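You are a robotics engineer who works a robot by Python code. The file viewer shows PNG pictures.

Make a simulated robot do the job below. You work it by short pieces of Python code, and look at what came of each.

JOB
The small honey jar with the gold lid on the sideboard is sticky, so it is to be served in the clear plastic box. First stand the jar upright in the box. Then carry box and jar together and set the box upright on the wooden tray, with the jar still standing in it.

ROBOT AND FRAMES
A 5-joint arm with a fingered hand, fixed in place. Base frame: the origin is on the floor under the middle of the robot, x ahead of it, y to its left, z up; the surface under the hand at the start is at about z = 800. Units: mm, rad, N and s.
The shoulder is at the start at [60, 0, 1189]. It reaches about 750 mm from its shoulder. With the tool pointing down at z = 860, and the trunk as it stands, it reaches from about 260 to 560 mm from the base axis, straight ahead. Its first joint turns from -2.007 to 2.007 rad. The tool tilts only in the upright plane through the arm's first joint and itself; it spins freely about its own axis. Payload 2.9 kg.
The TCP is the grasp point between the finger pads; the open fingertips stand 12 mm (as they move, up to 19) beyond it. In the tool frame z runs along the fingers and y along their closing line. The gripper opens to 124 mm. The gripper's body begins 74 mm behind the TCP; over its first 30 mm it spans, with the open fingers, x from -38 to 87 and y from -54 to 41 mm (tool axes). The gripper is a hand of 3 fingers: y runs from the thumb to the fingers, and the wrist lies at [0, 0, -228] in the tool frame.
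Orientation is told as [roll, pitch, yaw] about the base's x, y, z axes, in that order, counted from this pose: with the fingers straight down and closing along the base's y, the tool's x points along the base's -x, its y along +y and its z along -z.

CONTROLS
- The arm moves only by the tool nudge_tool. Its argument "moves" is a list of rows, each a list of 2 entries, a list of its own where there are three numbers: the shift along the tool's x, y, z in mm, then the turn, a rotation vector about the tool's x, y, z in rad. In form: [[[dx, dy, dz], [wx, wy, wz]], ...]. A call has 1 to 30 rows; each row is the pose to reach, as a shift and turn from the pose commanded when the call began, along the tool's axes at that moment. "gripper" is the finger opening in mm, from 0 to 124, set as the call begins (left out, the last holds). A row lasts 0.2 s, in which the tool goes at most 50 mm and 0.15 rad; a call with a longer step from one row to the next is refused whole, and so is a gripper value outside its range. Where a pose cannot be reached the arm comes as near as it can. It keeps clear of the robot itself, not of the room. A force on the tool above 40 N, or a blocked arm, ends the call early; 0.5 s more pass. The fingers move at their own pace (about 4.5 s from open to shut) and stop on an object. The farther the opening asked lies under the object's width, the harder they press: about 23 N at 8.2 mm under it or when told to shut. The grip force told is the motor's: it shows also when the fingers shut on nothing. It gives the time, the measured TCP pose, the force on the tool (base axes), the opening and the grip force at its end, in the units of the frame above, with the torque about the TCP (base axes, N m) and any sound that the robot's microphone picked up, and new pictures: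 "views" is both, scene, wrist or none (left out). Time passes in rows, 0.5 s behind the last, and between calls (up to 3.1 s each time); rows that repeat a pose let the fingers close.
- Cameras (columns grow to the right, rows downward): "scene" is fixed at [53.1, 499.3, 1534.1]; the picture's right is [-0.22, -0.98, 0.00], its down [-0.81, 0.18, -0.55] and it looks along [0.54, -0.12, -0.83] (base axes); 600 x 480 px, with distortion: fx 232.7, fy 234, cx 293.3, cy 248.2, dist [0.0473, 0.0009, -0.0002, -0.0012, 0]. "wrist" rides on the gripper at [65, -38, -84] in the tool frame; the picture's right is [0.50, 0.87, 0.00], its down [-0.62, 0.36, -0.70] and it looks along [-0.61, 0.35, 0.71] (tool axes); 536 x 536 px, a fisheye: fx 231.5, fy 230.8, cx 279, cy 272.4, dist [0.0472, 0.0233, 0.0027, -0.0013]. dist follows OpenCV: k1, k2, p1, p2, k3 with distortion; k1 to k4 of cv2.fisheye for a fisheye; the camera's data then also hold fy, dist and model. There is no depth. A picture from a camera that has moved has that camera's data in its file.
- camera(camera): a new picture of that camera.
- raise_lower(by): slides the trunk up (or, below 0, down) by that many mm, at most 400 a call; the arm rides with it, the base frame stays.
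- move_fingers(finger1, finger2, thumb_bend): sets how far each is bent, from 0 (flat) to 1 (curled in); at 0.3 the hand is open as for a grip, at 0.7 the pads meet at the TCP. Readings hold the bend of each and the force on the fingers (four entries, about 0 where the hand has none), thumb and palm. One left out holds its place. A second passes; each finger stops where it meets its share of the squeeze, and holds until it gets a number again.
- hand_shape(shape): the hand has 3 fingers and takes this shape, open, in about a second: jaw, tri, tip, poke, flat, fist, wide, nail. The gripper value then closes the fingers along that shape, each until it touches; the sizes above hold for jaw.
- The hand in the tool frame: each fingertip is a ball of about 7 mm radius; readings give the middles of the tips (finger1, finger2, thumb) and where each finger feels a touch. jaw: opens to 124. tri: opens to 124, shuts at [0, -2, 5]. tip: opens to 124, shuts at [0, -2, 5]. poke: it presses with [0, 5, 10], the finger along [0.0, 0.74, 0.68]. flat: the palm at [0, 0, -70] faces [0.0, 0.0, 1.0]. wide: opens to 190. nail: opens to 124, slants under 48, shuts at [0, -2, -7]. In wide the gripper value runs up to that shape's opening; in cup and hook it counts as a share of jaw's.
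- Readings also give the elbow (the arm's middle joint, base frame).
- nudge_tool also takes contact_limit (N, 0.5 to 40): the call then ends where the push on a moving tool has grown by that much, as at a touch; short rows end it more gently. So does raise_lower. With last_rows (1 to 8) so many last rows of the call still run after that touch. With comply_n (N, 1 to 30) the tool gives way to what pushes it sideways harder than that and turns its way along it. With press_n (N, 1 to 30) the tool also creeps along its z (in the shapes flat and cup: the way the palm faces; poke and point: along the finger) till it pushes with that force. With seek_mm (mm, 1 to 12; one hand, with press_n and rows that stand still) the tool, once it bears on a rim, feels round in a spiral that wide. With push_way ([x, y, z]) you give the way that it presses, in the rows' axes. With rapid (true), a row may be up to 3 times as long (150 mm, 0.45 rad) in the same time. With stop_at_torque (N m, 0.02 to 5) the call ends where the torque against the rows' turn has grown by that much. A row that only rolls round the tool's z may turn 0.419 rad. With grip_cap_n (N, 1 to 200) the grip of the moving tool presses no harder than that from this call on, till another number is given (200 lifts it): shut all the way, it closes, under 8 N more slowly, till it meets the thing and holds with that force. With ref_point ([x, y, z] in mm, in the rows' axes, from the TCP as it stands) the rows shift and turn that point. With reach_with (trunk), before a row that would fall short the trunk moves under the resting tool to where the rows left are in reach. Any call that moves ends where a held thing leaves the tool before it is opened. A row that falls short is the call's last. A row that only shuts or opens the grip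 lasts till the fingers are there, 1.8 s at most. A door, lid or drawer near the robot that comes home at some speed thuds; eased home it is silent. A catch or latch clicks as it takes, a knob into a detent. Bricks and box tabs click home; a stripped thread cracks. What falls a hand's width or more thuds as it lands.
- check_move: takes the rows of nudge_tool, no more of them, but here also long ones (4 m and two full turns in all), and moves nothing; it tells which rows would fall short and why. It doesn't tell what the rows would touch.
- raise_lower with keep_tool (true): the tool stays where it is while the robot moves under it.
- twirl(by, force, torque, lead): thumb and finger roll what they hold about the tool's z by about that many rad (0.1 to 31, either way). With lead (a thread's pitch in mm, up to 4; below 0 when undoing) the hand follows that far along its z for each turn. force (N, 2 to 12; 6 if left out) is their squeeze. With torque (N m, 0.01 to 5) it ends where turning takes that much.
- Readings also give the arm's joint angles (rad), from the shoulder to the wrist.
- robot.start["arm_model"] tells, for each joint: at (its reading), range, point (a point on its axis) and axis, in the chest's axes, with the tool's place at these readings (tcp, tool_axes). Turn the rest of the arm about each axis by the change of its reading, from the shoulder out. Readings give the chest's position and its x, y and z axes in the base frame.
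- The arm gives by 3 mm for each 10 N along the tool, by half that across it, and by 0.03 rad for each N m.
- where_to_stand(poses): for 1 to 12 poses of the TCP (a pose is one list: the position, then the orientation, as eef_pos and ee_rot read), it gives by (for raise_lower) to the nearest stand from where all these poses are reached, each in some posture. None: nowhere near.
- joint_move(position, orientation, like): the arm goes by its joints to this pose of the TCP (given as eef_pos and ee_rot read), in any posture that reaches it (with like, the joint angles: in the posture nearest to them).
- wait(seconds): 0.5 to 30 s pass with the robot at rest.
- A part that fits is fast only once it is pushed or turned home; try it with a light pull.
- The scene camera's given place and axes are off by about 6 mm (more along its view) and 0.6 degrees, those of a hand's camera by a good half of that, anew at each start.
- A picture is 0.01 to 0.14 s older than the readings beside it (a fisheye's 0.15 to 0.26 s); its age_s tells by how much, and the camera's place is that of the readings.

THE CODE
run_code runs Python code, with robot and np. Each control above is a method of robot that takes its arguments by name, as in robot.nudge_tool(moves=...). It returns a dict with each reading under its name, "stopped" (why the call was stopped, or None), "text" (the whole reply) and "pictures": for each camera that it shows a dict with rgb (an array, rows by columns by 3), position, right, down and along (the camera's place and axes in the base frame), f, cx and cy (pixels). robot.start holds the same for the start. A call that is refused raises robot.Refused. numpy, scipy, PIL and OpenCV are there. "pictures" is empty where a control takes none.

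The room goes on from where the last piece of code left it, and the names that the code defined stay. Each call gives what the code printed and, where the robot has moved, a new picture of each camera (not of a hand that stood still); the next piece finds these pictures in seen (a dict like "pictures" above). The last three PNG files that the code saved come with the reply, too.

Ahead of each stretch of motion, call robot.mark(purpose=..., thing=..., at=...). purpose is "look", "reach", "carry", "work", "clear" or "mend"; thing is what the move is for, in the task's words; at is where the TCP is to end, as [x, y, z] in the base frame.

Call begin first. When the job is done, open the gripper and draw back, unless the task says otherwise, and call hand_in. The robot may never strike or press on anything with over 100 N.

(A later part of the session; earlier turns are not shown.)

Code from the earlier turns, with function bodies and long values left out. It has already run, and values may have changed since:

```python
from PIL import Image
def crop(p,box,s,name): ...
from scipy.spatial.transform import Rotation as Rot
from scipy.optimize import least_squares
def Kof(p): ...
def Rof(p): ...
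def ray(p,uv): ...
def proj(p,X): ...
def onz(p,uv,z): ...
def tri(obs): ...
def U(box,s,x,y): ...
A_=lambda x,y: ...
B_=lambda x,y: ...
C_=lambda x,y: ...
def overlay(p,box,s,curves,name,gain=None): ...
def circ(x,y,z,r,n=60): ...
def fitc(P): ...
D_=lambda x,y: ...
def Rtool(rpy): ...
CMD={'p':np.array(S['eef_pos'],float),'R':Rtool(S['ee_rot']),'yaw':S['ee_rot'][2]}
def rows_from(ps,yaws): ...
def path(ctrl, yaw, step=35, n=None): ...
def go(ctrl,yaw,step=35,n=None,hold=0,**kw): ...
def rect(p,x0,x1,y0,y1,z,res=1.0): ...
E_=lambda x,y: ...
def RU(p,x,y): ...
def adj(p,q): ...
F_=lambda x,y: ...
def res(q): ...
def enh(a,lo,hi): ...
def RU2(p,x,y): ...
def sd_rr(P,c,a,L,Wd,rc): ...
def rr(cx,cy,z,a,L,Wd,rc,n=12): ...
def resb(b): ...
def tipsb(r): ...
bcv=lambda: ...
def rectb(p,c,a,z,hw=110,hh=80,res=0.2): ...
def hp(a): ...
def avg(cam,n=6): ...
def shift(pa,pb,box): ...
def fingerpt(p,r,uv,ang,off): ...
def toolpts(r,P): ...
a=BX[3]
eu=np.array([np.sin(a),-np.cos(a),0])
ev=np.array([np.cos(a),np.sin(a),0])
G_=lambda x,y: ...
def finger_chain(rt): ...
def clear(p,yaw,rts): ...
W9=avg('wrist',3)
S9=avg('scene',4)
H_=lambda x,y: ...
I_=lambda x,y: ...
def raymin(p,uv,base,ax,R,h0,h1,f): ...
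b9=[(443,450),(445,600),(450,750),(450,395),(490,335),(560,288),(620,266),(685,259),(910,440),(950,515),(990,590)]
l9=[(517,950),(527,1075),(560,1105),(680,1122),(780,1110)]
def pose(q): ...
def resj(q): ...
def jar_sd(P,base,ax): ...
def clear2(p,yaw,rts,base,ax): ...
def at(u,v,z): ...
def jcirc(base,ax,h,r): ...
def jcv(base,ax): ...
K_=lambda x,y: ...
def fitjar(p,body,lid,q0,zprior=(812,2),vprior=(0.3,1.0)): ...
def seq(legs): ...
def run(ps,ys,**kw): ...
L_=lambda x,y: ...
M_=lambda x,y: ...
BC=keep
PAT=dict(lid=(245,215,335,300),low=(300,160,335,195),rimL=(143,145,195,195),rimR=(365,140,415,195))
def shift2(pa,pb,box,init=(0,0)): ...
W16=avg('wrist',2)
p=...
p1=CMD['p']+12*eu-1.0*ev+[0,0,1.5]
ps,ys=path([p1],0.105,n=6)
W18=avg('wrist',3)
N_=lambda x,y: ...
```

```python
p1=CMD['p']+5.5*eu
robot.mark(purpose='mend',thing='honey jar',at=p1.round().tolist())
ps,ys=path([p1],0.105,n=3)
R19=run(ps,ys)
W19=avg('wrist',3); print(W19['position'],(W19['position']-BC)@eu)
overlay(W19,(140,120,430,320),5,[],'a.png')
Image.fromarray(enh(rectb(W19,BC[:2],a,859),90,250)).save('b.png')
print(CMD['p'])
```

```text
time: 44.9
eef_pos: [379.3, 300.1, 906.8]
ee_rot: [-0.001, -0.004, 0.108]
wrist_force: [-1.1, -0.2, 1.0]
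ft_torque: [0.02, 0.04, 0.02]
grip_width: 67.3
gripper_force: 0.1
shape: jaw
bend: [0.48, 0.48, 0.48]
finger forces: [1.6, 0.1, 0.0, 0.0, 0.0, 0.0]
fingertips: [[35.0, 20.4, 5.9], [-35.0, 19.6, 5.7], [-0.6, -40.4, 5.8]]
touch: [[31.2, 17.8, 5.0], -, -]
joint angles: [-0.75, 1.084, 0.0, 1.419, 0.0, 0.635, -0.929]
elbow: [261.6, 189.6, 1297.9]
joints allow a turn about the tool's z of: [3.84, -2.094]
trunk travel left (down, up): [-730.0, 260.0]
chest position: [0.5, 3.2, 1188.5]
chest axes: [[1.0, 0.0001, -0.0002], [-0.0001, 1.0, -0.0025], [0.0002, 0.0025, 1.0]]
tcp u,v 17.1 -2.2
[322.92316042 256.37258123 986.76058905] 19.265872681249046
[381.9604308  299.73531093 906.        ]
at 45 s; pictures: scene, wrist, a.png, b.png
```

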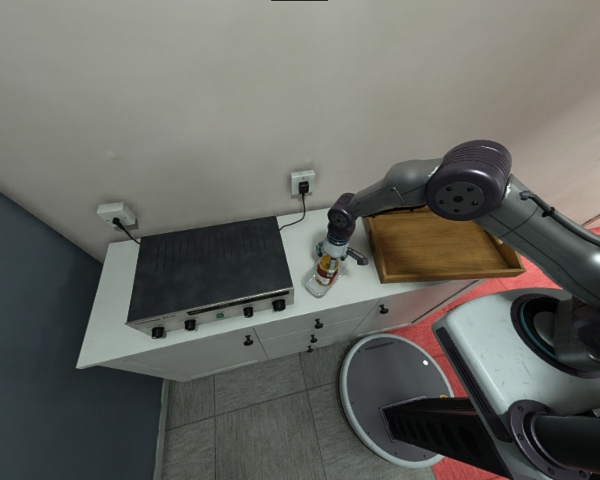

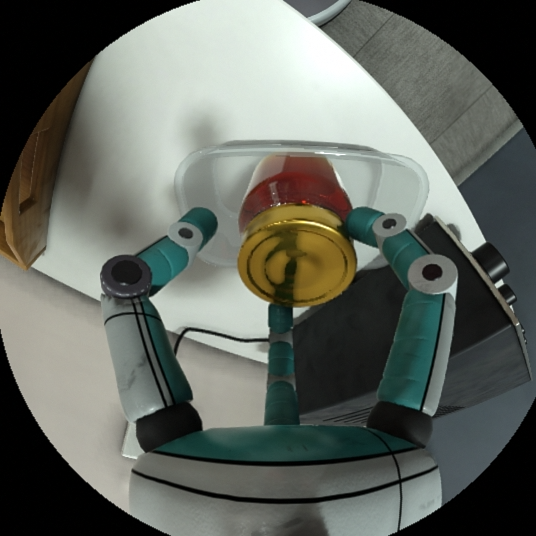

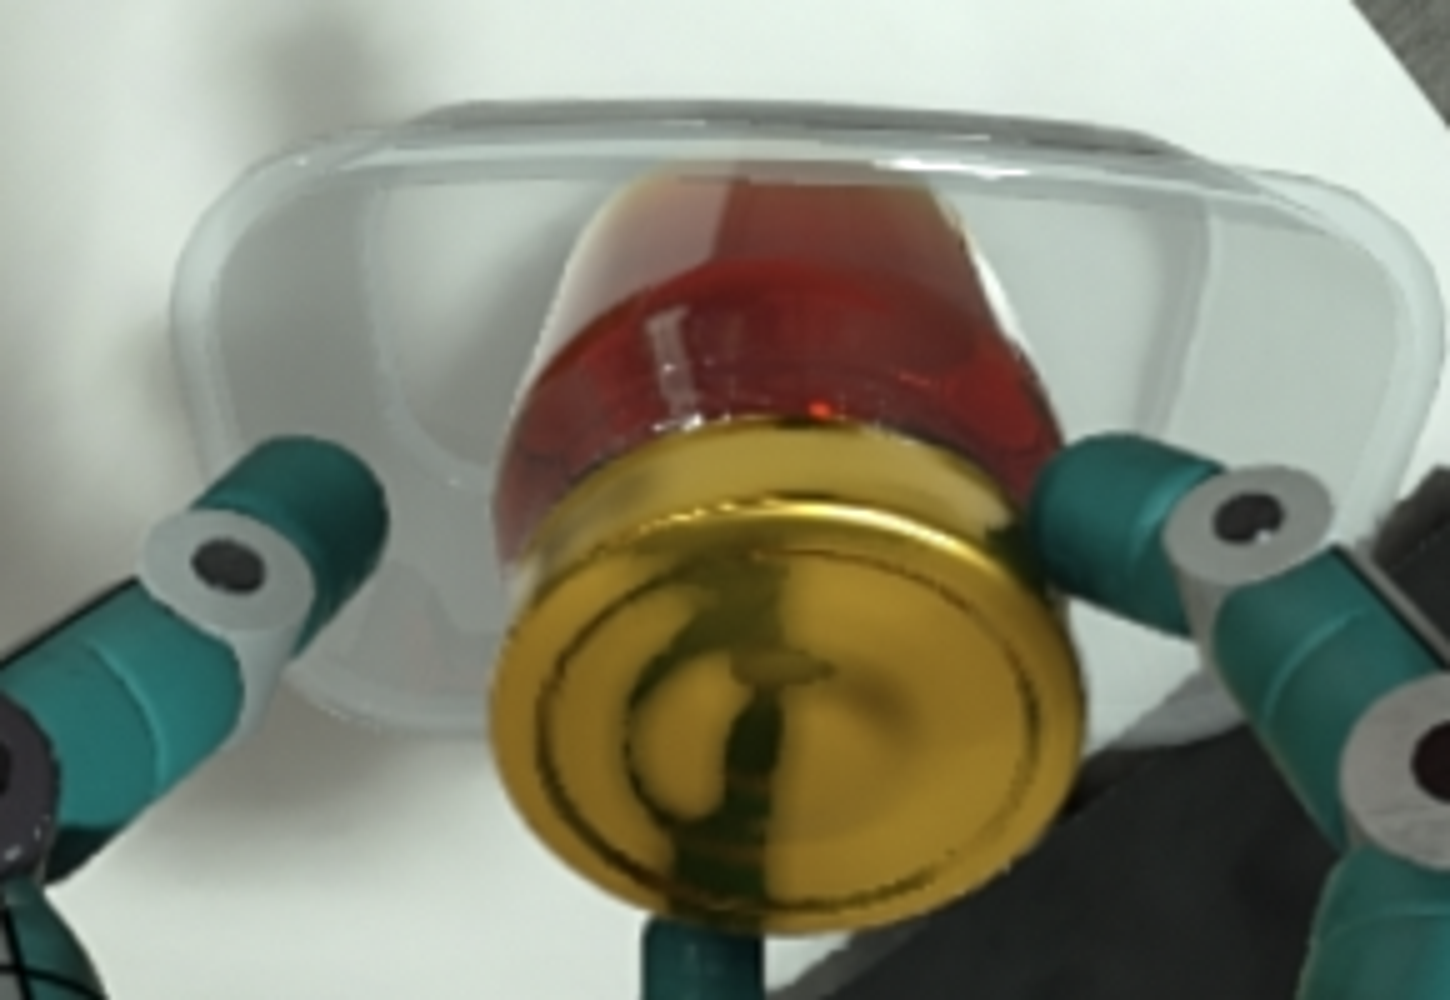

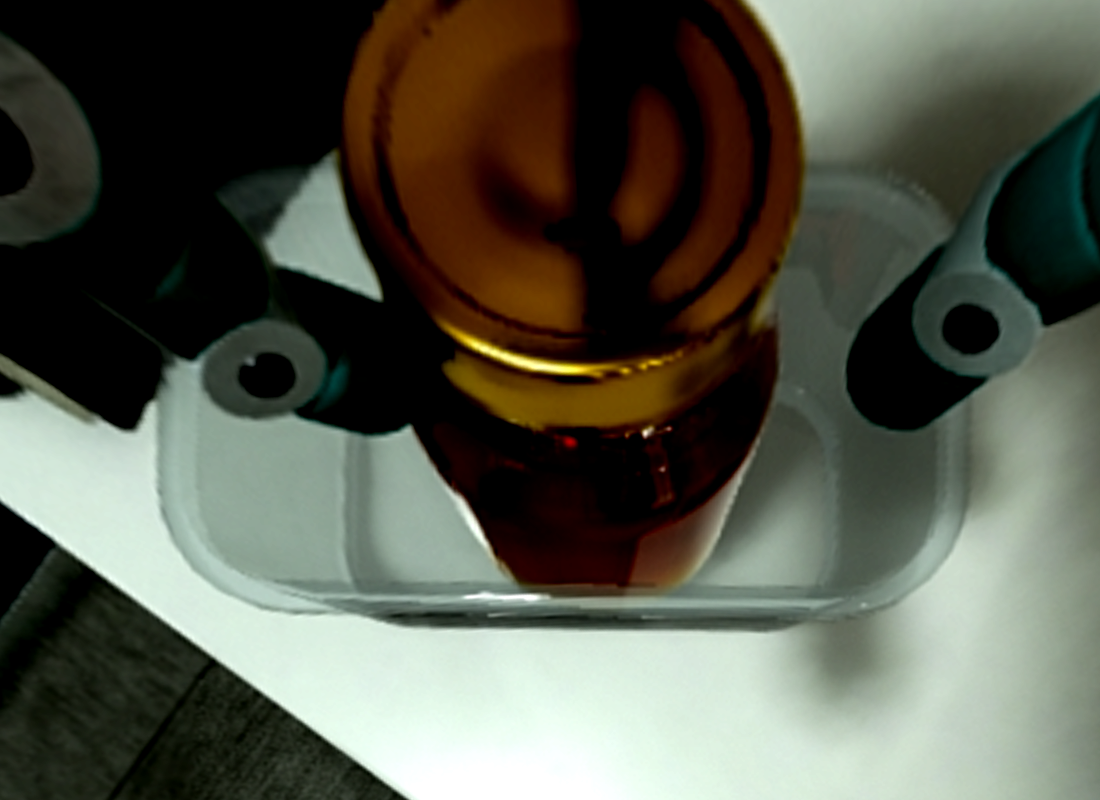

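```python
JB,JA=fitjar(W19,[N_(*u) for u in [(555,295),(578,238),(610,198),(517,400),(494,500),(950,200),(980,262),(1010,325),(1045,400)]],
 [N_(*u) for u in [(489,720),(515,808),(600,890),(770,934),(880,926),(1000,868),(1065,790),(1087,700),(910,430),(790,415),(680,432),(570,490),(515,590)]],[6,1,812,0.03,0],vprior=(1.7,1))
JB_=JB-0.5*ev
BC=BC+2.6*eu+1.1*ev
G=at(45,0,854.5)
ps,ys=path([at(40,0,908),at(45,0,900),G],a,n=12)
ps=np.r_[[CMD['p']]*2,ps]; ys=np.r_[CMD['yaw']+(a-CMD['yaw'])*(lambda u:3*u*u-2*u**3)(np.minimum(np.arange(1,15)/11,1))]
ok=True
for i,(p,y) in enumerate(zip(ps,ys)):
    rt=min(69,42.5+13.5*0.2*(i+1)); c=clear2(p,y,(rt,)*3,JB_,JA); print(p.round(),round(y,2),round(rt),c); ok&=min(c[0]+c[1])>(2 if i>1 else 0)
print(ok)
if ok:
    robot.mark(purpose='reach',thing='clear plastic box',at=G.round().tolist())
    R20=run(ps,ys,gripper=124)
    W20=avg('wrist',3); S20=avg('scene',3)
    overlay(W20,(170,140,480,440),4,[(rr(BC[0],BC[1],859,a,161,90.5,24),'red')]+jcv(JB_,JA),'a.png'); overlay(S20,(295,230,375,305),12,[],'b.png')
```

```text
base uvz [  6.5   1.1 812.7] lean u,v deg [2.3 0.4] R 34.1 lid uvz 10.3 1.8 909.6 max res 2.1
[382. 300. 906.] 0.12 45 ([2.5, 8.2, 17.7], [38.8, 33.9, 39.2])
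[382. 300. 906.] 0.15 48 ([5.4, 10.6, 20.5], [37.7, 33.9, 38.8])
[383. 299. 906.] 0.2 51 ([7.4, 13.0, 24.5], [36.5, 34.2, 37.2])
[385. 296. 906.] 0.26 53 ([8.0, 15.5, 30.8], [35.5, 34.6, 35.2])
[389. 291. 906.] 0.33 56 ([8.2, 17.9, 38.1], [34.3, 34.7, 33.9])
[393. 286. 904.] 0.4 59 ([9.2, 19.7, 46.2], [31.7, 33.0, 33.1])
[397. 282. 898.] 0.47 61 ([8.8, 17.9, 52.8], [25.8, 27.7, 31.1])
[398. 279. 890.] 0.53 64 ([9.8, 16.5, 54.3], [18.4, 20.6, 28.4])
[399. 278. 881.] 0.58 67 ([12.7, 15.6, 50.5], [12.2, 14.0, 26.8])
[400. 278. 873.] 0.62 69 ([10.9, 11.5, 46.3], [8.7, 9.4, 26.5])
[400. 278. 865.] 0.63 69 ([8.2, 7.9, 42.3], [6.9, 6.9, 25.4])
[400. 277. 860.] 0.63 69 ([5.8, 5.5, 39.1], [5.9, 5.9, 24.3])
[400. 277. 856.] 0.63 69 ([4.3, 4.0, 37.2], [5.3, 5.3, 23.5])
[400. 277. 854.] 0.63 69 ([3.8, 3.5, 36.6], [5.0, 5.0, 23.0])
True
time: 48.2
eef_pos: [398.7, 276.9, 855.1]
ee_rot: [-0.002, 0.0, 0.633]
wrist_force: [-0.7, -0.4, -1.0]
ft_torque: [0.02, 0.0, -0.01]
grip_width: 122.5
gripper_force: 0.0
shape: jaw
bend: [0.3, 0.3, 0.31]
finger forces: [0.0, 0.0, 0.0, 0.0, 0.0, 0.0]
fingertips: [[59.9, 33.9, 5.8], [-59.8, 33.7, 5.6], [0.1, -69.5, 4.3]]
joint angles: [-0.684, 1.225, 0.0, 1.354, 0.0, 0.562, -1.518]
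elbow: [281.4, 180.8, 1258.5]
joints allow a turn about the tool's z of: [4.363, -1.396]
trunk travel left (down, up): [-730.0, 260.0]
chest position: [1.1, 3.1, 1188.5]
chest axes: [[1.0, 0.0, -0.0008], [0.0, 1.0, -0.0024], [0.0008, 0.0024, 1.0]]
tcp u,v 44.7 -1.3
at 48 s; pictures: scene, wrist, a.png, b.png
```

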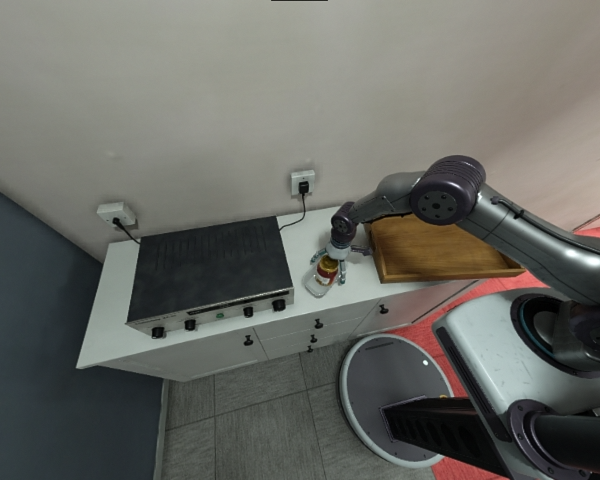

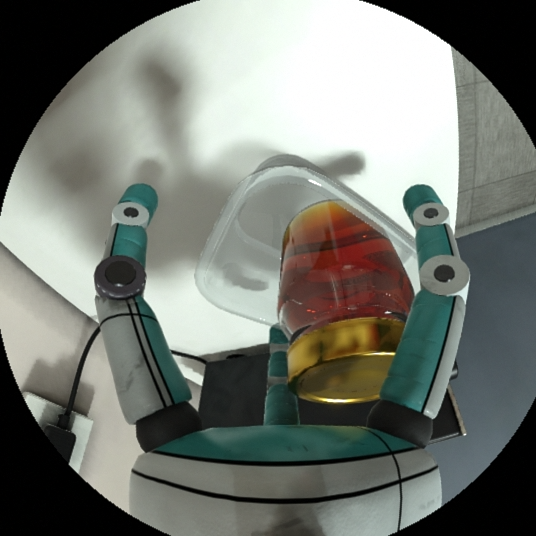

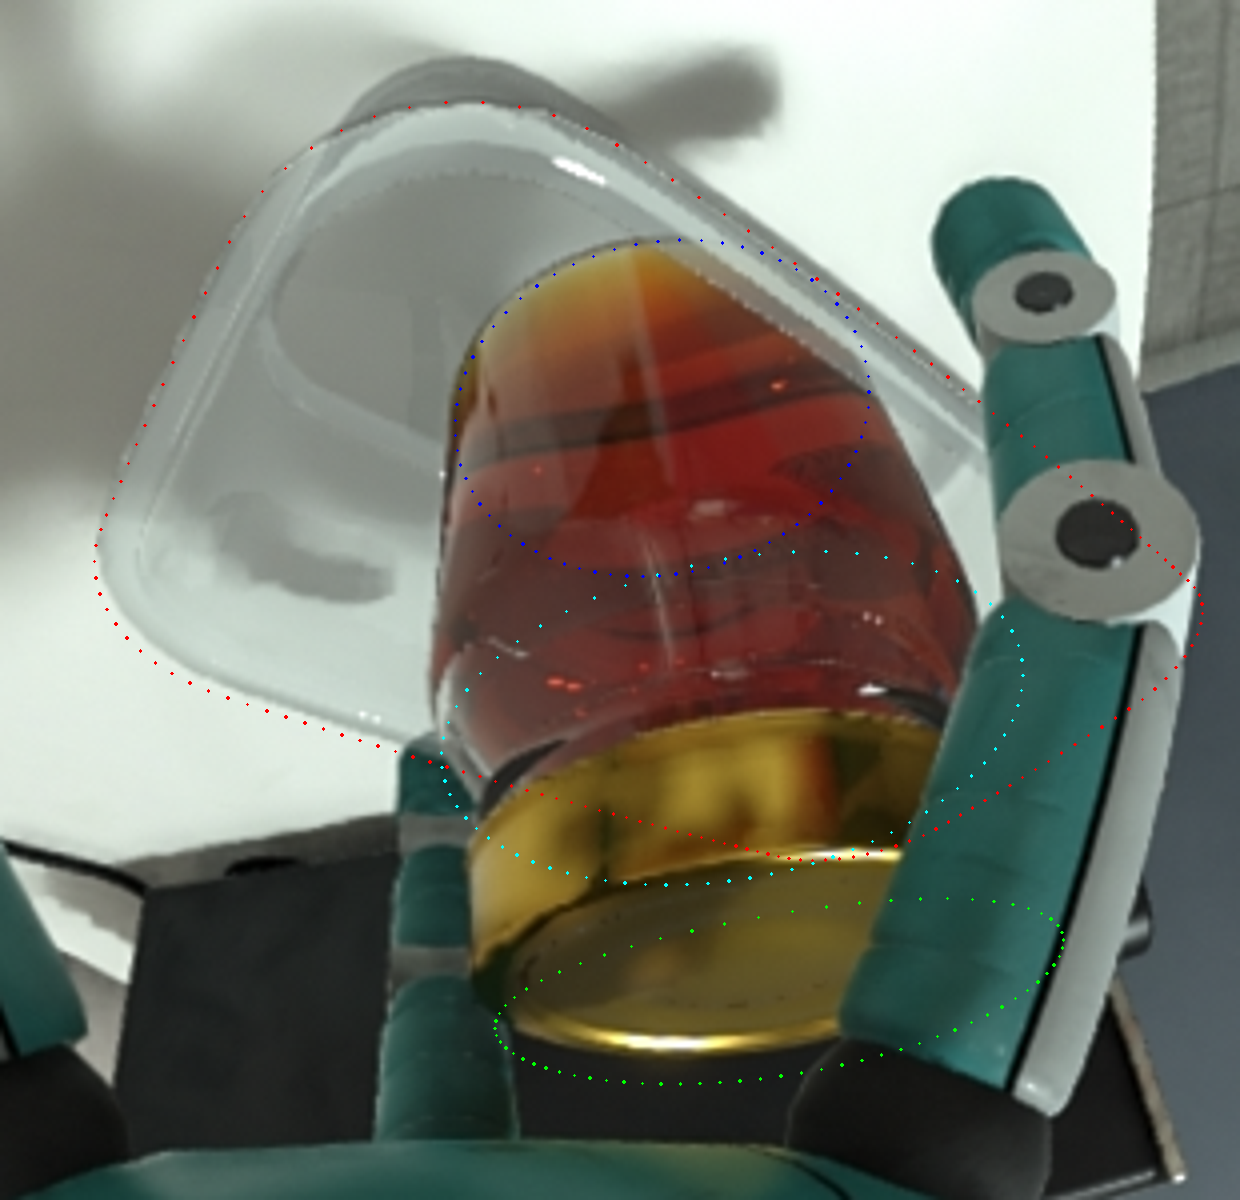

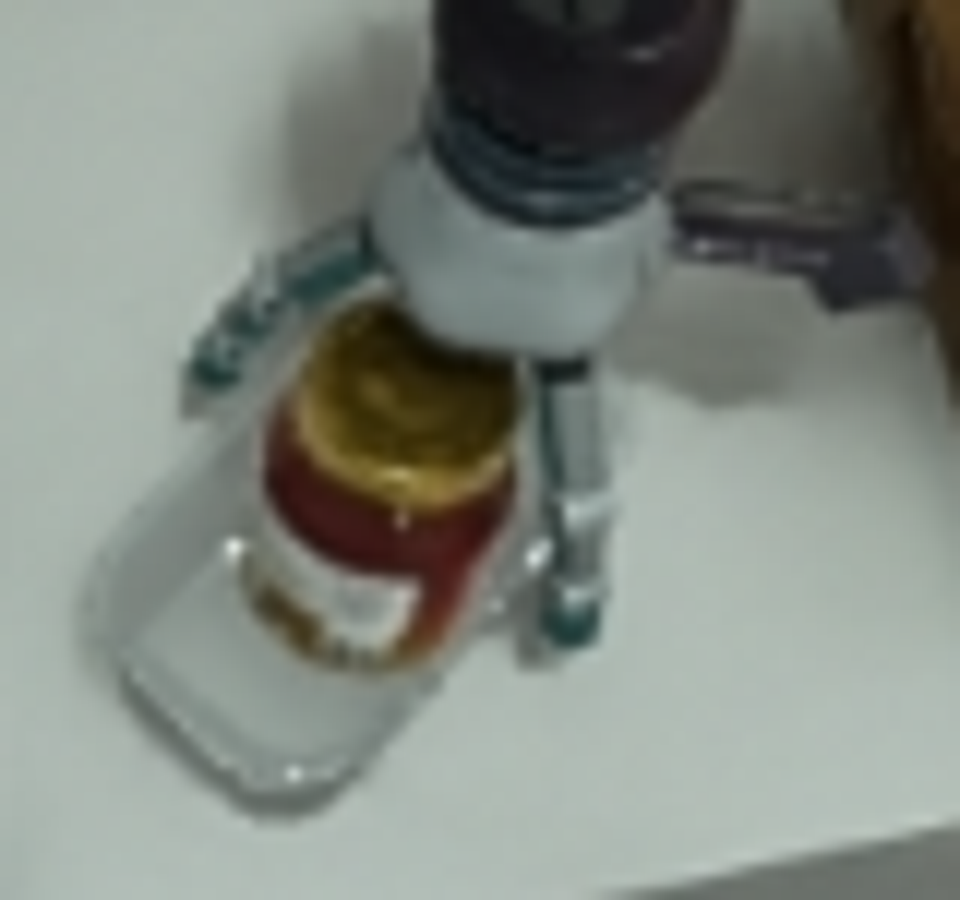

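```python
print(W20['position'])
b20=[(447,420),(440,550),(431,670),(460,362),(500,303),(560,262),(620,243),(680,238),(875,400),(925,500),(975,605)]
l20=[(467,860),(470,960),(490,1005),(560,1038),(680,1053),(800,1040),(520,792),(620,742),(720,716),(820,708),(920,722)]
JB2,JA2=fitjar(W20,[H_(*u) for u in b20],[H_(*u) for u in l20],[4,0,812,0.05,0],vprior=(0,1.5),zprior=(812,3))
fitjar(W9,[H_(*u) for u in b9],[H_(*u) for u in l9+[(600,880),(700,845),(800,820),(900,805)]],[0,0,812,0.0,0],vprior=(0,1.5),zprior=(812,3))
print('scene lid',((onz(S20,I_(412,398),909)-BC)@np.array([eu,ev]).T).round(1),((onz(S9,I_(392,425),909)-BC)@np.array([eu,ev]).T).round(1))
print(clear2(np.array(R20['eef_pos']),a,(61,61,42),JB2,JA2))
w=robot.wait(seconds=0.5); p=avg('wrist',2); print(w['finger forces'],shift2(W20,p,(285,320,375,405)))
```

```text
[372.39154135 210.3602617  933.8551683 ]
base uvz [  3.8   1.9 808.3] lean u,v deg [3.2 0.3] R 34.5 lid uvz 9.2 2.3 905.1 max res 1.7
base uvz [ -0.7  -0.2 812.2] lean u,v deg [-0.9 -0.1] R 35.0 lid uvz -2.1 -0.4 909.2 max res 1.6
scene lid [ 4.7 -2.3] [-5.1 -3.2]
([8.2, 2.0, 37.9], [0.8, -1.9, -0.2])
[0.0, 0.1, 0.0, 0.0, 0.0, 0.0] ([-0.55, 3.26], 0.98)
at 49 s; pictures: scene, wrist
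```

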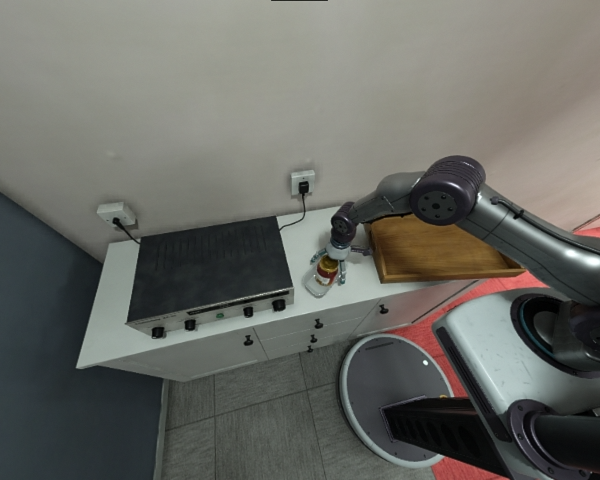

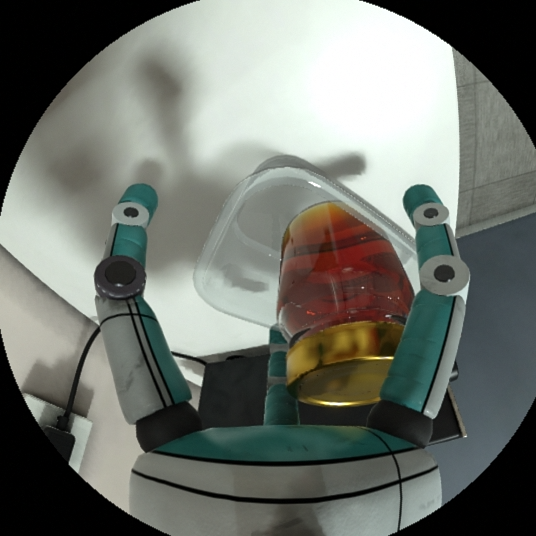

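```python
W20=p
p1=CMD['p']+1.2*ev+1.0*eu
robot.mark(purpose='reach',thing='clear plastic box',at=p1.round().tolist())
R21=run(np.array([p1]*13),[a]*13,gripper=52,grip_cap_n=17)
W21=avg('wrist',3); S21=avg('scene',3)
PB=dict(lid=(285,320,375,405),low=(282,200,360,250),rim=(192,240,270,325),rim2=(235,155,320,195))
print({k:shift2(W20,W21,b) for k,b in PB.items()})
overlay(S21,(295,230,375,305),12,[],'b.png')
```

```text
time: 52.5
eef_pos: [399.6, 278.7, 853.6]
ee_rot: [-0.002, 0.002, 0.633]
wrist_force: [0.3, -0.6, -2.0]
mean force: [-0.62, -0.45, -0.5]
ft_torque: [-0.07, -0.07, 0.05]
grip_width: 82.1
gripper_force: 17.0
shape: jaw
bend: [0.38, 0.4, 0.49]
finger forces: [18.0, 17.4, 0.1, 0.0, 6.1, 0.0]
fingertips: [[48.5, 28.3, 4.8], [-45.6, 27.6, 5.0], [0.9, -38.1, 5.2]]
touch: [[46.4, 29.3, -0.9], [-44.2, 28.1, -1.3], [-0.1, -34.8, -1.7]]
joint angles: [-0.681, 1.227, 0.0, 1.347, 0.0, 0.565, -1.522]
elbow: [280.7, 177.5, 1259.4]
joints allow a turn about the tool's z of: [4.363, -1.396]
trunk travel left (down, up): [-730.0, 260.0]
chest position: [2.2, 4.1, 1188.2]
chest axes: [[1.0, 0.0, -0.0012], [0.0, 1.0, -0.0027], [0.0012, 0.0027, 1.0]]
tcp u,v 43.8 0.5
{'lid': ([-5.35, 0.23], 0.79), 'low': ([1.88, -0.09], 0.98), 'rim': ([0.53, 0.39], 0.92), 'rim2': ([2.21, 0.74], 0.97)}
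at 53 s; pictures: scene, wrist, b.png
```

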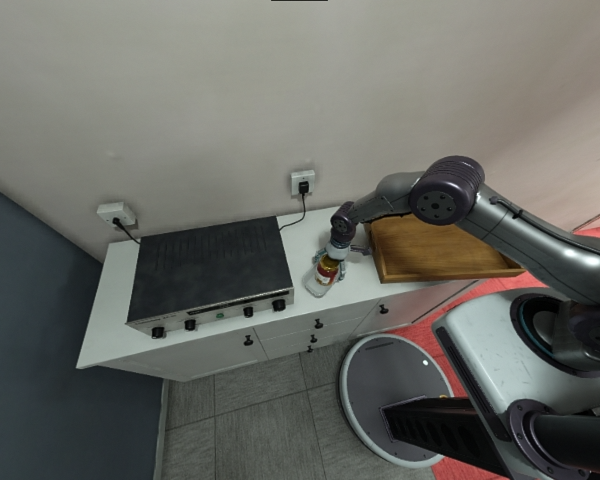

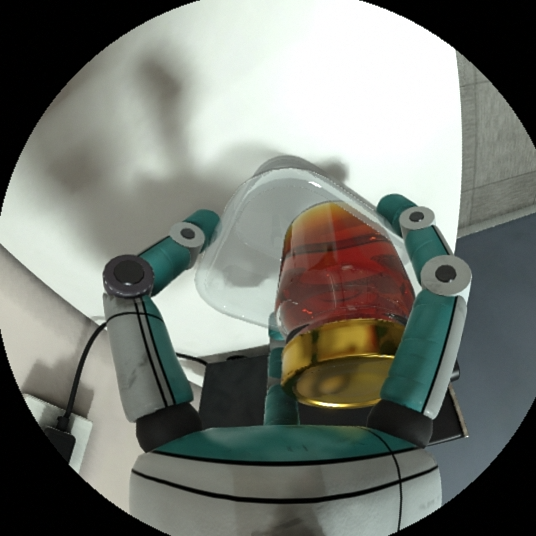

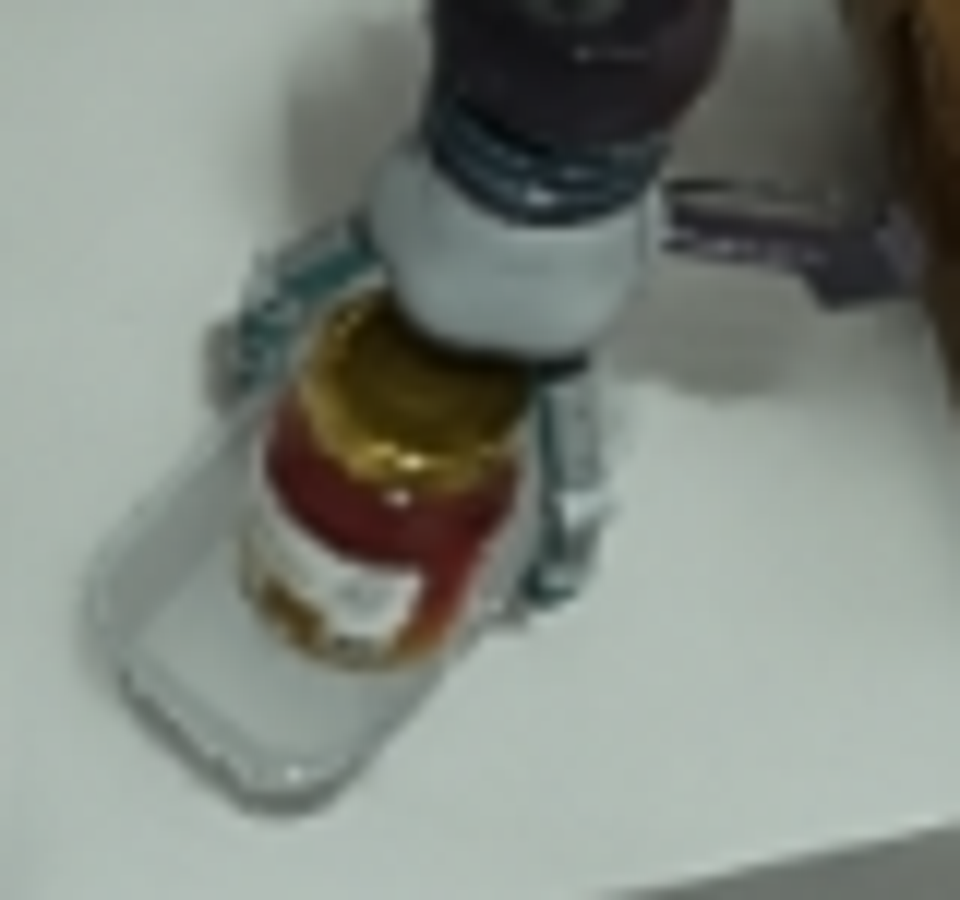

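```python
w=robot.wait(seconds=0.6); W22=avg('wrist',3); print(w['text']); print({k:shift2(W21,W22,b) for k,b in PB.items()})
overlay(W22,(170,140,480,440),4,[(rr(BC[0],BC[1],859,a,161,90.5,24),'red')],'a.png')
```

```text
time: 53.1
eef_pos: [399.6, 278.6, 853.6]
ee_rot: [-0.002, 0.002, 0.633]
wrist_force: [-0.6, -0.3, -2.6]
mean force: [-0.19, -0.02, -2.21]
ft_torque: [-0.08, -0.06, 0.01]
grip_width: 82.1
gripper_force: 16.8
shape: jaw
bend: [0.38, 0.4, 0.49]
finger forces: [18.2, 17.6, 0.1, 0.1, 5.8, 0.0]
fingertips: [[48.5, 28.3, 4.8], [-45.6, 27.6, 5.0], [0.9, -38.1, 5.2]]
touch: [[46.0, 28.1, -0.9], [-44.3, 28.4, -1.9], [-0.3, -34.7, -1.0]]
joint angles: [-0.681, 1.227, 0.0, 1.349, 0.0, 0.565, -1.522]
elbow: [280.7, 177.5, 1259.4]
trunk travel left (down, up): [-730.0, 260.0]
chest position: [2.2, 4.1, 1188.2]
chest axes: [[1.0, 0.0, -0.0012], [0.0, 1.0, -0.0027], [0.0012, 0.0027, 1.0]]
{'lid': ([0.24, -0.13], 1.0), 'low': ([-0.02, 0.02], 1.0), 'rim': ([0.03, 0.03], 1.0), 'rim2': ([-0.05, 0.05], 1.0)}
at 53 s; pictures: scene, wrist, a.png
```

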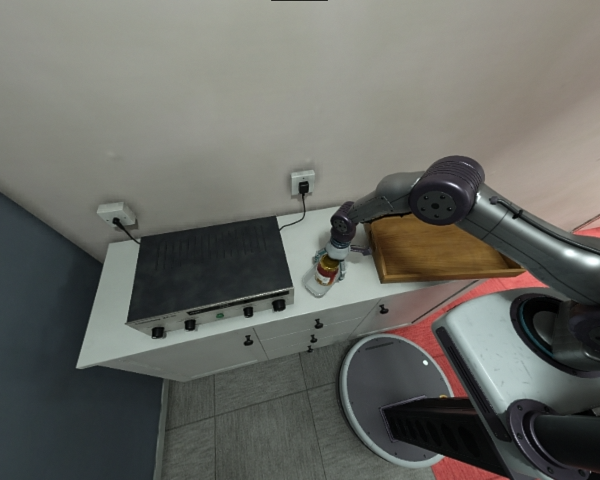

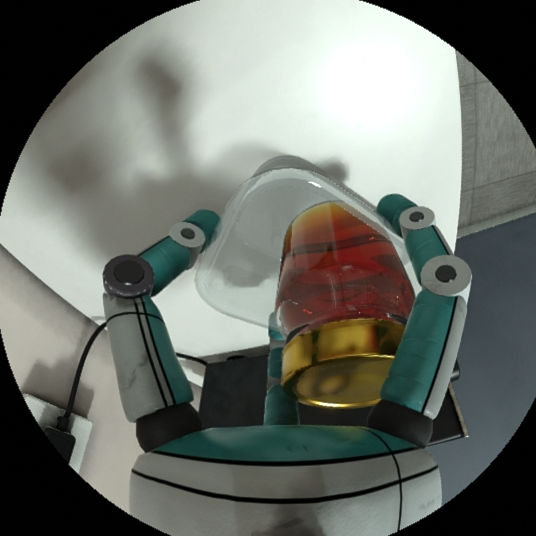

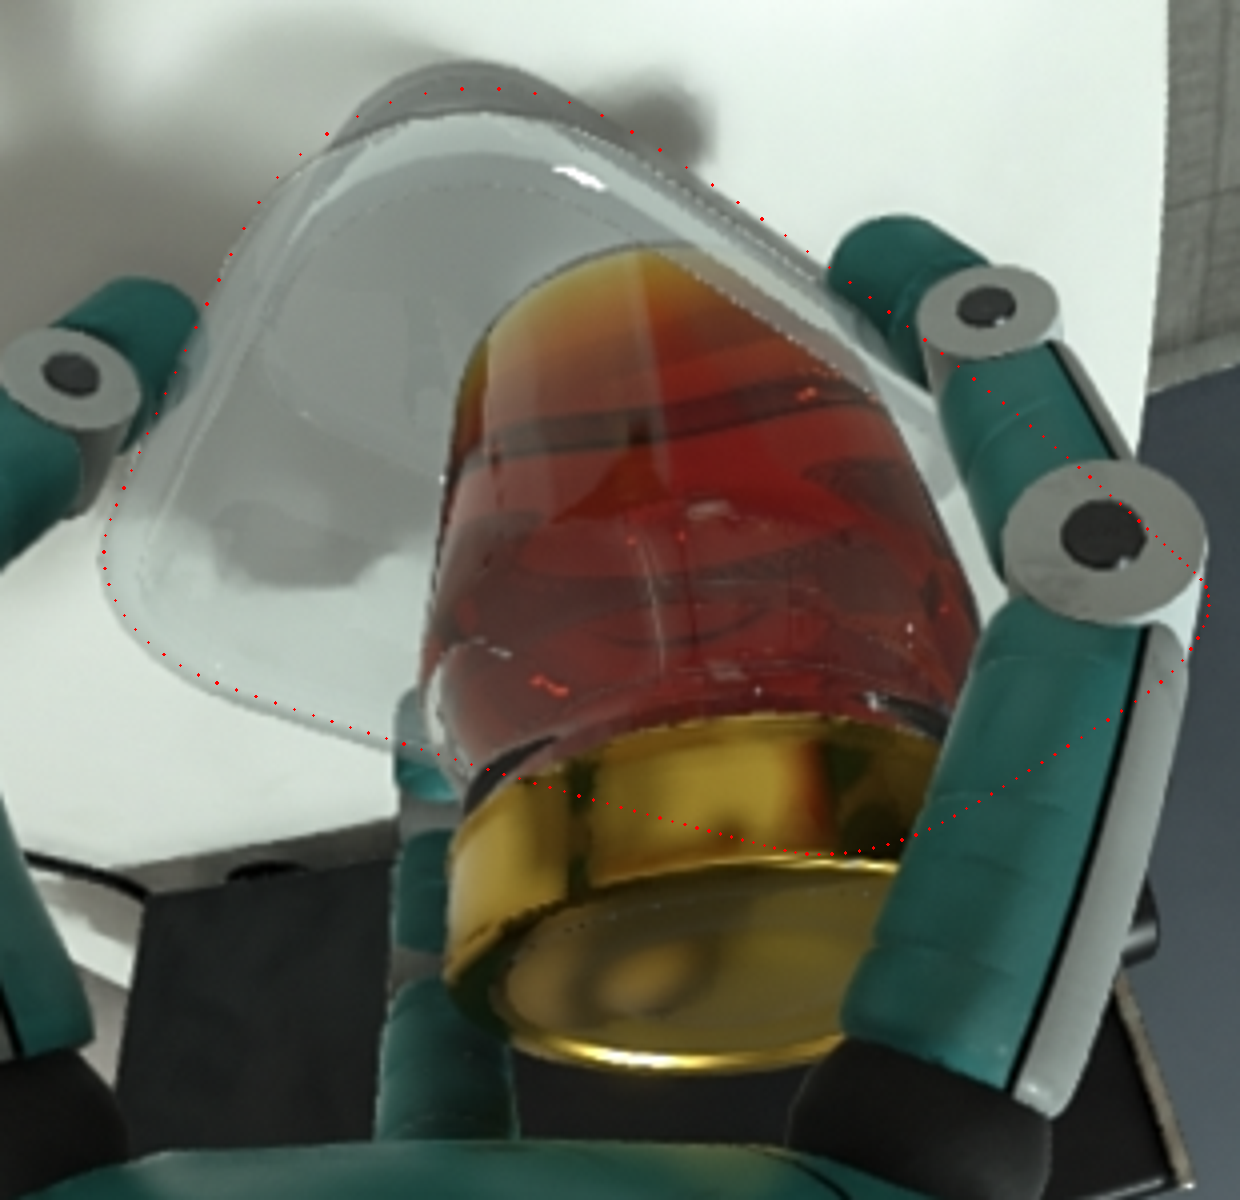

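```python
b22=[(453,420),(438,550),(420,670),(468,365),(510,307),(565,268),(625,247),(685,244),(880,400),(930,500),(972,600)]
l22=[(449,860),(445,965),(465,1015),(540,1052),(680,1073),(800,1060),(500,790),(620,738),(720,717),(820,714),(920,733)]
JB2,JA2=fitjar(W22,[H_(*u) for u in b22],[H_(*u) for u in l22],[4,0,812,0.05,0],vprior=(0,1.5),zprior=(812,3))
print(clear2(np.array(R21['eef_pos']),a,(61,61,42),JB2,JA2))
YT=-0.147; TC=np.array([435,-100,0.]); PT=TC+44*np.array([np.sin(YT),-np.cos(YT),0])+[0,0,864.5]
robot.mark(purpose='carry',thing='clear plastic box with the honey jar',at=PT.round().tolist())
PL=CMD['p'].copy()
ps,ys=path([PL+[0,0,45]],a,n=7)
R23=run(ps,ys); W23=avg('wrist',2)
print({k:shift2(W22,W23,b) for k,b in PB.items()})
overlay(W23,(170,140,480,440),4,[],'a.png')
```

```text
base uvz [  3.2   2.8 811.7] lean u,v deg [6.  0.3] R 34.7 lid uvz 13.3 3.3 908.2 max res 1.9
([4.3, -0.4, 32.1], [-1.1, -0.2, -0.8])
time: 55.8
eef_pos: [401.3, 278.0, 900.4]
ee_rot: [-0.002, 0.002, 0.633]
wrist_force: [0.0, -0.5, -6.1]
ft_torque: [-0.2, -0.11, 0.01]
grip_width: 79.4
gripper_force: 17.5
shape: jaw
bend: [0.38, 0.4, 0.51]
finger forces: [19.1, 18.9, 0.0, 0.1, 3.5, 0.0]
fingertips: [[48.5, 28.3, 4.8], [-45.6, 27.6, 5.0], [-0.6, -35.7, 4.8]]
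touch: [[45.8, 29.8, -0.3], [-43.2, 27.7, -0.1], [0.6, -32.7, 0.5]]
joint angles: [-0.682, 1.1, 0.0, 1.412, 0.0, 0.63, -1.52]
elbow: [277.2, 173.4, 1293.3]
joints allow a turn about the tool's z of: [4.363, -1.396]
trunk travel left (down, up): [-730.0, 260.0]
chest position: [2.3, 4.2, 1188.2]
chest axes: [[1.0, 0.0, -0.0012], [0.0, 1.0, -0.0028], [0.0012, 0.0028, 1.0]]
tcp u,v 45.4 1.4
{'lid': ([11.47, -2.37], 0.35), 'low': ([-1.78, 0.33], 0.91), 'rim': ([8.89, -23.18], 0.72), 'rim2': ([-5.96, -2.99], 0.48)}
at 56 s; pictures: scene, wrist, a.png
```

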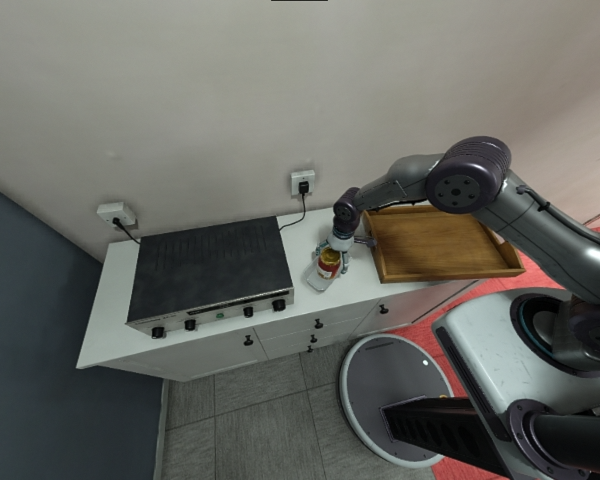

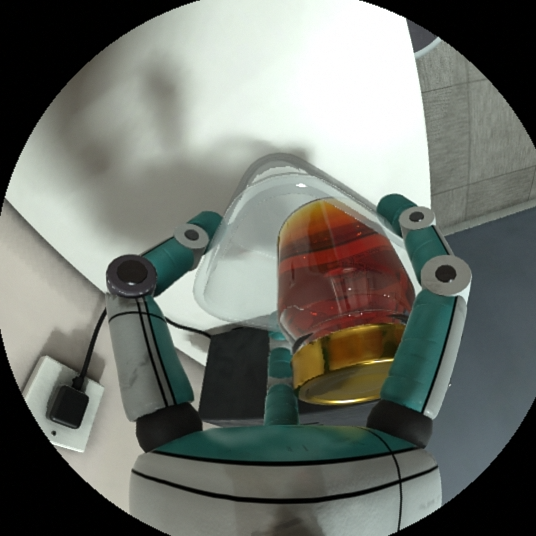

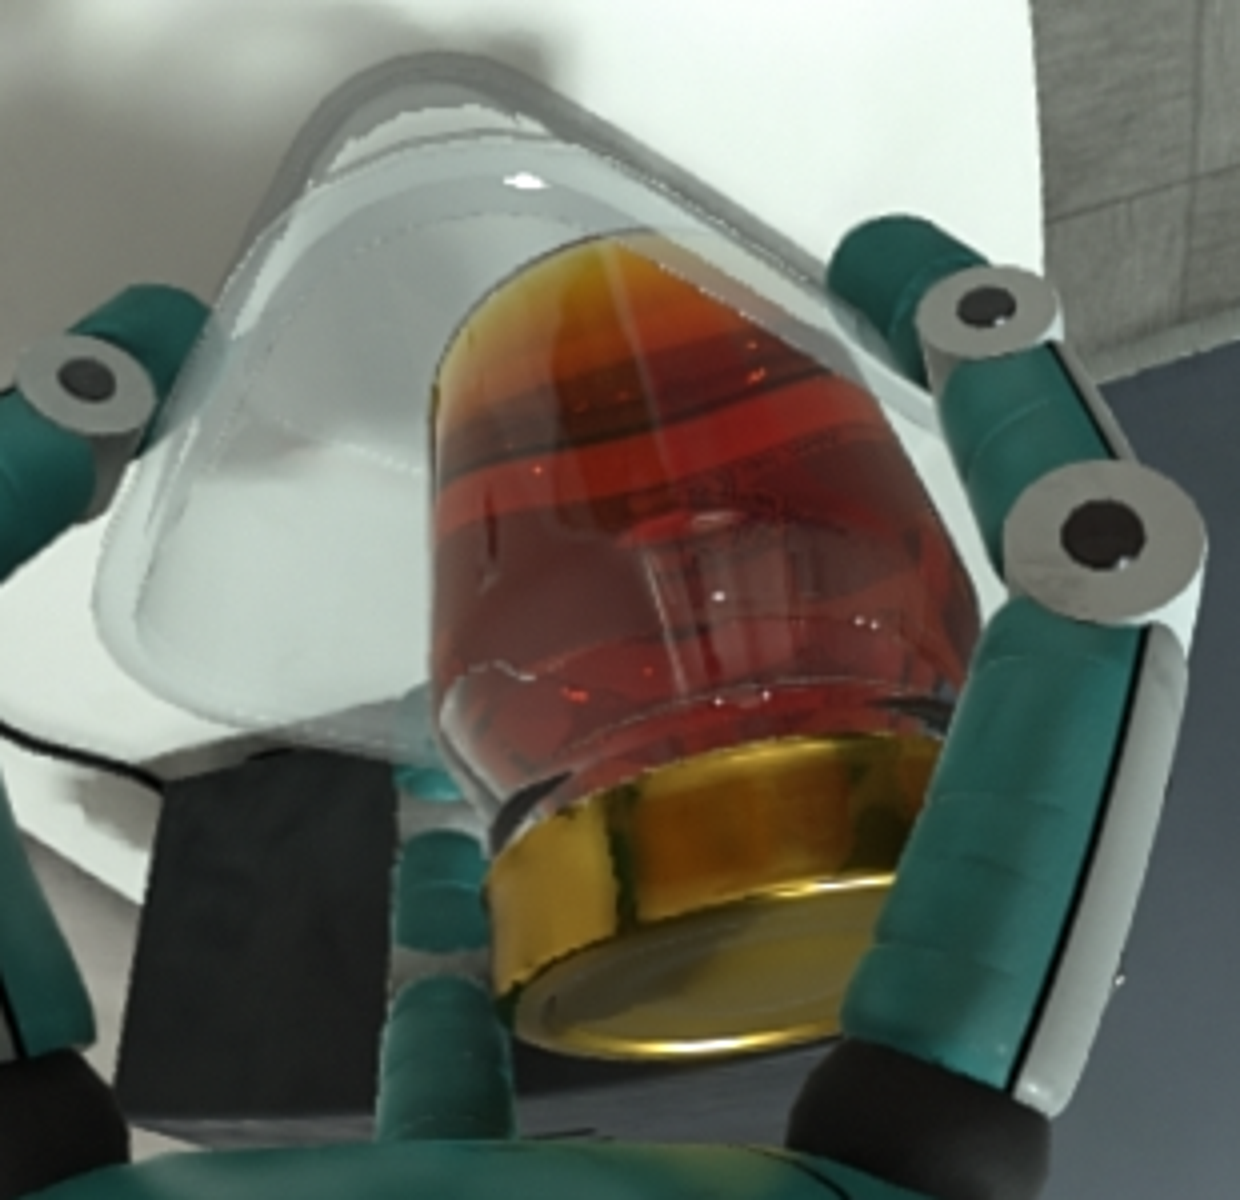

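```python
w=robot.wait(seconds=0.5); W24=avg('wrist',2); print(w['text']); 
PB2=dict(lid=(295,330,375,405),low=(282,200,360,250),rim=(192,270,240,322),rim2=(245,160,320,195))
print({k:shift2(W23,W24,b) for k,b in PB2.items()})
b23=[(430,400),(428,550),(428,670),(445,342),(490,290),(545,252),(600,233),(650,229),(880,400),(930,500),(975,600)]
l23=[(488,880),(493,1000),(510,1030),(570,1053),(680,1062),(800,1048),(540,820),(640,770),(740,742),(840,733),(920,735)]
fitjar(W23,[H_(*u) for u in b23],[H_(*u) for u in l23],[8,0,857,0.0,0],vprior=(2,1.5),zprior=(857,3))
def fitrim(p,pts,q0):
    def f(q):
        Rr=Rot.from_rotvec(q[3]*ev+q[4]*eu).as_matrix(); c=at(*q[:3]); n=Rr[:,2]; e=[]
        for u in pts:
            d=ray(p,u); X=p['position']+d*((c-p['position'])@n)/(d@n); e.append(sd_rr(Rr.T@(X-c),np.zeros(2),a,161,90.5,24)/0.5)
        return np.r_[e,q[4]/0.02]
    s=least_squares(f,q0,x_scale='jac'); print('rim uvz',s.x[:3].round(1),'tilt about v,u',np.degrees(s.x[3:]).round(1),np.abs(s.fun).max().round(1))
fitrim(W22,[H_(*u) for u in [(100,555),(135,440),(230,250),(300,165),(400,120),(480,112),(580,135),(700,200),(800,268),(125,640),(220,700),(350,748),(1208,570)]],[0,0,859,0,0])
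fitrim(W23,[H_(*u) for u in [(92,600),(115,500),(215,300),(300,195),(400,145),(500,128),(600,148),(700,205),(800,278),(120,672),(220,722),(350,755)]],[0,0,904,0,0])
```

```text
time: 56.3
eef_pos: [401.2, 278.0, 900.4]
ee_rot: [-0.002, 0.002, 0.633]
wrist_force: [0.4, 0.4, -5.4]
mean force: [0.03, 0.0, -5.99]
ft_torque: [-0.21, -0.13, -0.01]
grip_width: 79.8
gripper_force: 17.0
shape: jaw
bend: [0.38, 0.4, 0.5]
finger forces: [19.1, 18.9, 0.0, 0.1, 3.5, 0.0]
fingertips: [[48.5, 28.3, 4.8], [-45.6, 27.6, 5.0], [-0.8, -36.1, 3.9]]
touch: [[45.9, 28.7, -0.5], [-44.0, 27.9, 0.2], [-0.1, -31.5, -0.1]]
joint angles: [-0.682, 1.1, 0.0, 1.412, 0.0, 0.63, -1.52]
elbow: [277.2, 173.4, 1293.3]
trunk travel left (down, up): [-730.0, 260.0]
chest position: [2.3, 4.2, 1188.2]
chest axes: [[1.0, 0.0, -0.0012], [0.0, 1.0, -0.0028], [0.0012, 0.0028, 1.0]]
{'lid': ([-0.01, 0.1], 0.99), 'low': ([-0.02, 0.11], 1.0), 'rim': ([0.14, 0.08], 0.99), 'rim2': ([0.04, 0.07], 1.0)}
base uvz [  8.8   1.6 856.7] lean u,v deg [-0.4  0.3] R 34.8 lid uvz 8.0 2.0 953.7 max res 1.6
rim uvz [  0.2  -0.1 862.7] tilt about v,u [-0.7 -1.5] 4.6
rim uvz [  0.3  -0.  906.8] tilt about v,u [-4.1 -0.6] 1.7
at 56 s; pictures: scene, wrist
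```

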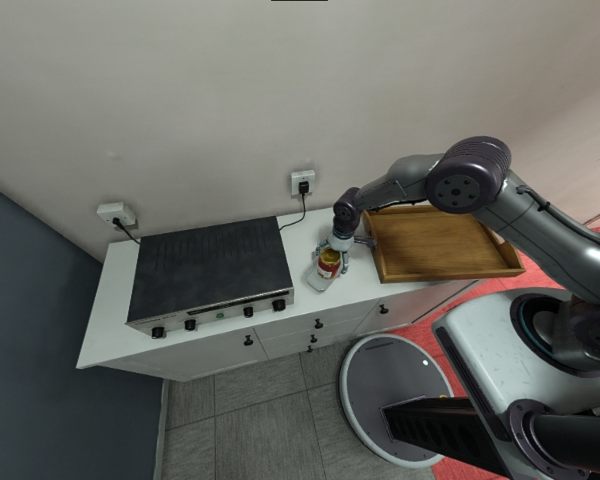

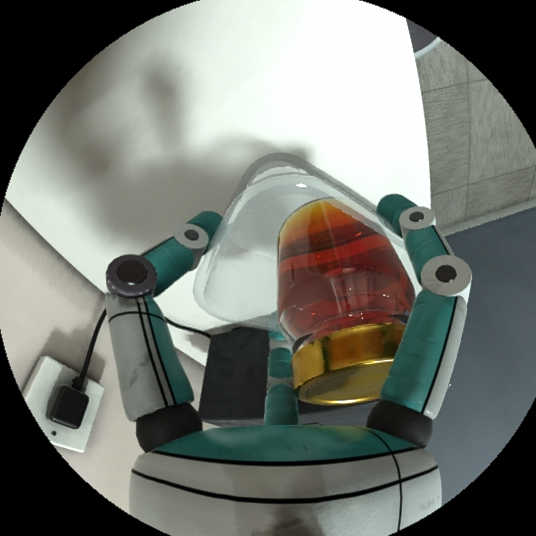

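```python
p0=CMD['p']
ctrl=[[p0[0],p0[1],978],[403,250,978],[PT[0],PT[1]+10,978],[PT[0],PT[1],978],[PT[0],PT[1],886]]
ps,ys=path(ctrl,YT,n=26); print(np.c_[ps.round(),ys.round(2)])
assert all(p[2]>950 for p in ps if -50<p[1]<195)
chk=robot.check_move(moves=rows_from(list(ps)+[PT],list(ys)+[YT]))['text']; print(chk)
assert 'every row' in chk
robot.mark(purpose='carry',thing='clear plastic box with the honey jar',at=PT.round().tolist())
R25=run(ps,ys); W25=avg('wrist',2)
overlay(W25,(170,140,480,440),4,[],'a.png')
```

```text
[[ 401.    277.    902.      0.63]
 [ 402.    277.    908.      0.62]
 [ 402.    276.    918.      0.6 ]
 [ 402.    272.    931.      0.58]
 [ 402.    262.    944.      0.55]
 [ 404.    245.    954.      0.52]
 [ 405.    224.    960.      0.49]
 [ 406.    200.    965.      0.45]
 [ 408.    175.    968.      0.42]
 [ 410.    148.    970.      0.37]
 [ 412.    119.    972.      0.33]
 [ 414.     91.    973.      0.29]
 [ 416.     61.    973.      0.24]
 [ 417.     32.    972.      0.2 ]
 [ 419.      3.    971.      0.15]
 [ 421.    -25.    969.      0.11]
 [ 423.    -52.    966.      0.07]
 [ 424.    -77.    962.      0.03]
 [ 426.   -100.    956.     -0.01]
 [ 427.   -120.    947.     -0.04]
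 [ 428.   -134.    934.     -0.07]
 [ 428.   -141.    918.     -0.1 ]
 [ 429.   -143.    905.     -0.12]
 [ 429.   -143.    895.     -0.13]
 [ 429.   -144.    888.     -0.14]
 [ 429.   -144.    886.     -0.15]]
every row is in reach
fingertips at the last pose, as now bent (base frame): [[384.0, -108.0, 859.0], [477.0, -123.0, 859.0], [422.0, -179.0, 860.0]]
time: 62.1
eef_pos: [427.0, -142.8, 885.5]
ee_rot: [-0.001, 0.005, -0.149]
wrist_force: [-1.2, -0.2, -5.7]
ft_torque: [-0.24, 0.04, 0.01]
grip_width: 80.2
gripper_force: 17.4
shape: jaw
bend: [0.38, 0.4, 0.5]
finger forces: [19.9, 19.8, 0.0, 0.1, 1.2, 0.0]
fingertips: [[48.5, 28.3, 4.8], [-45.6, 27.6, 5.0], [0.2, -37.1, 5.5]]
touch: [[46.6, 29.0, 0.2], [-43.7, 28.2, -0.4], [0.4, -32.1, 4.2]]
joint angles: [0.374, 1.049, 0.0, 1.669, 0.0, 0.428, -1.794]
elbow: [313.1, -99.6, 1307.7]
joints allow a turn about the tool's z of: [4.712, -1.047]
trunk travel left (down, up): [-730.0, 260.0]
chest position: [2.4, -0.0, 1188.7]
chest axes: [[1.0, 0.0, -0.0015], [0.0, 1.0, -0.0002], [0.0015, 0.0002, 1.0]]
tcp u,v 400.5 -225.7
at 62 s; pictures: scene, wrist, a.png
```

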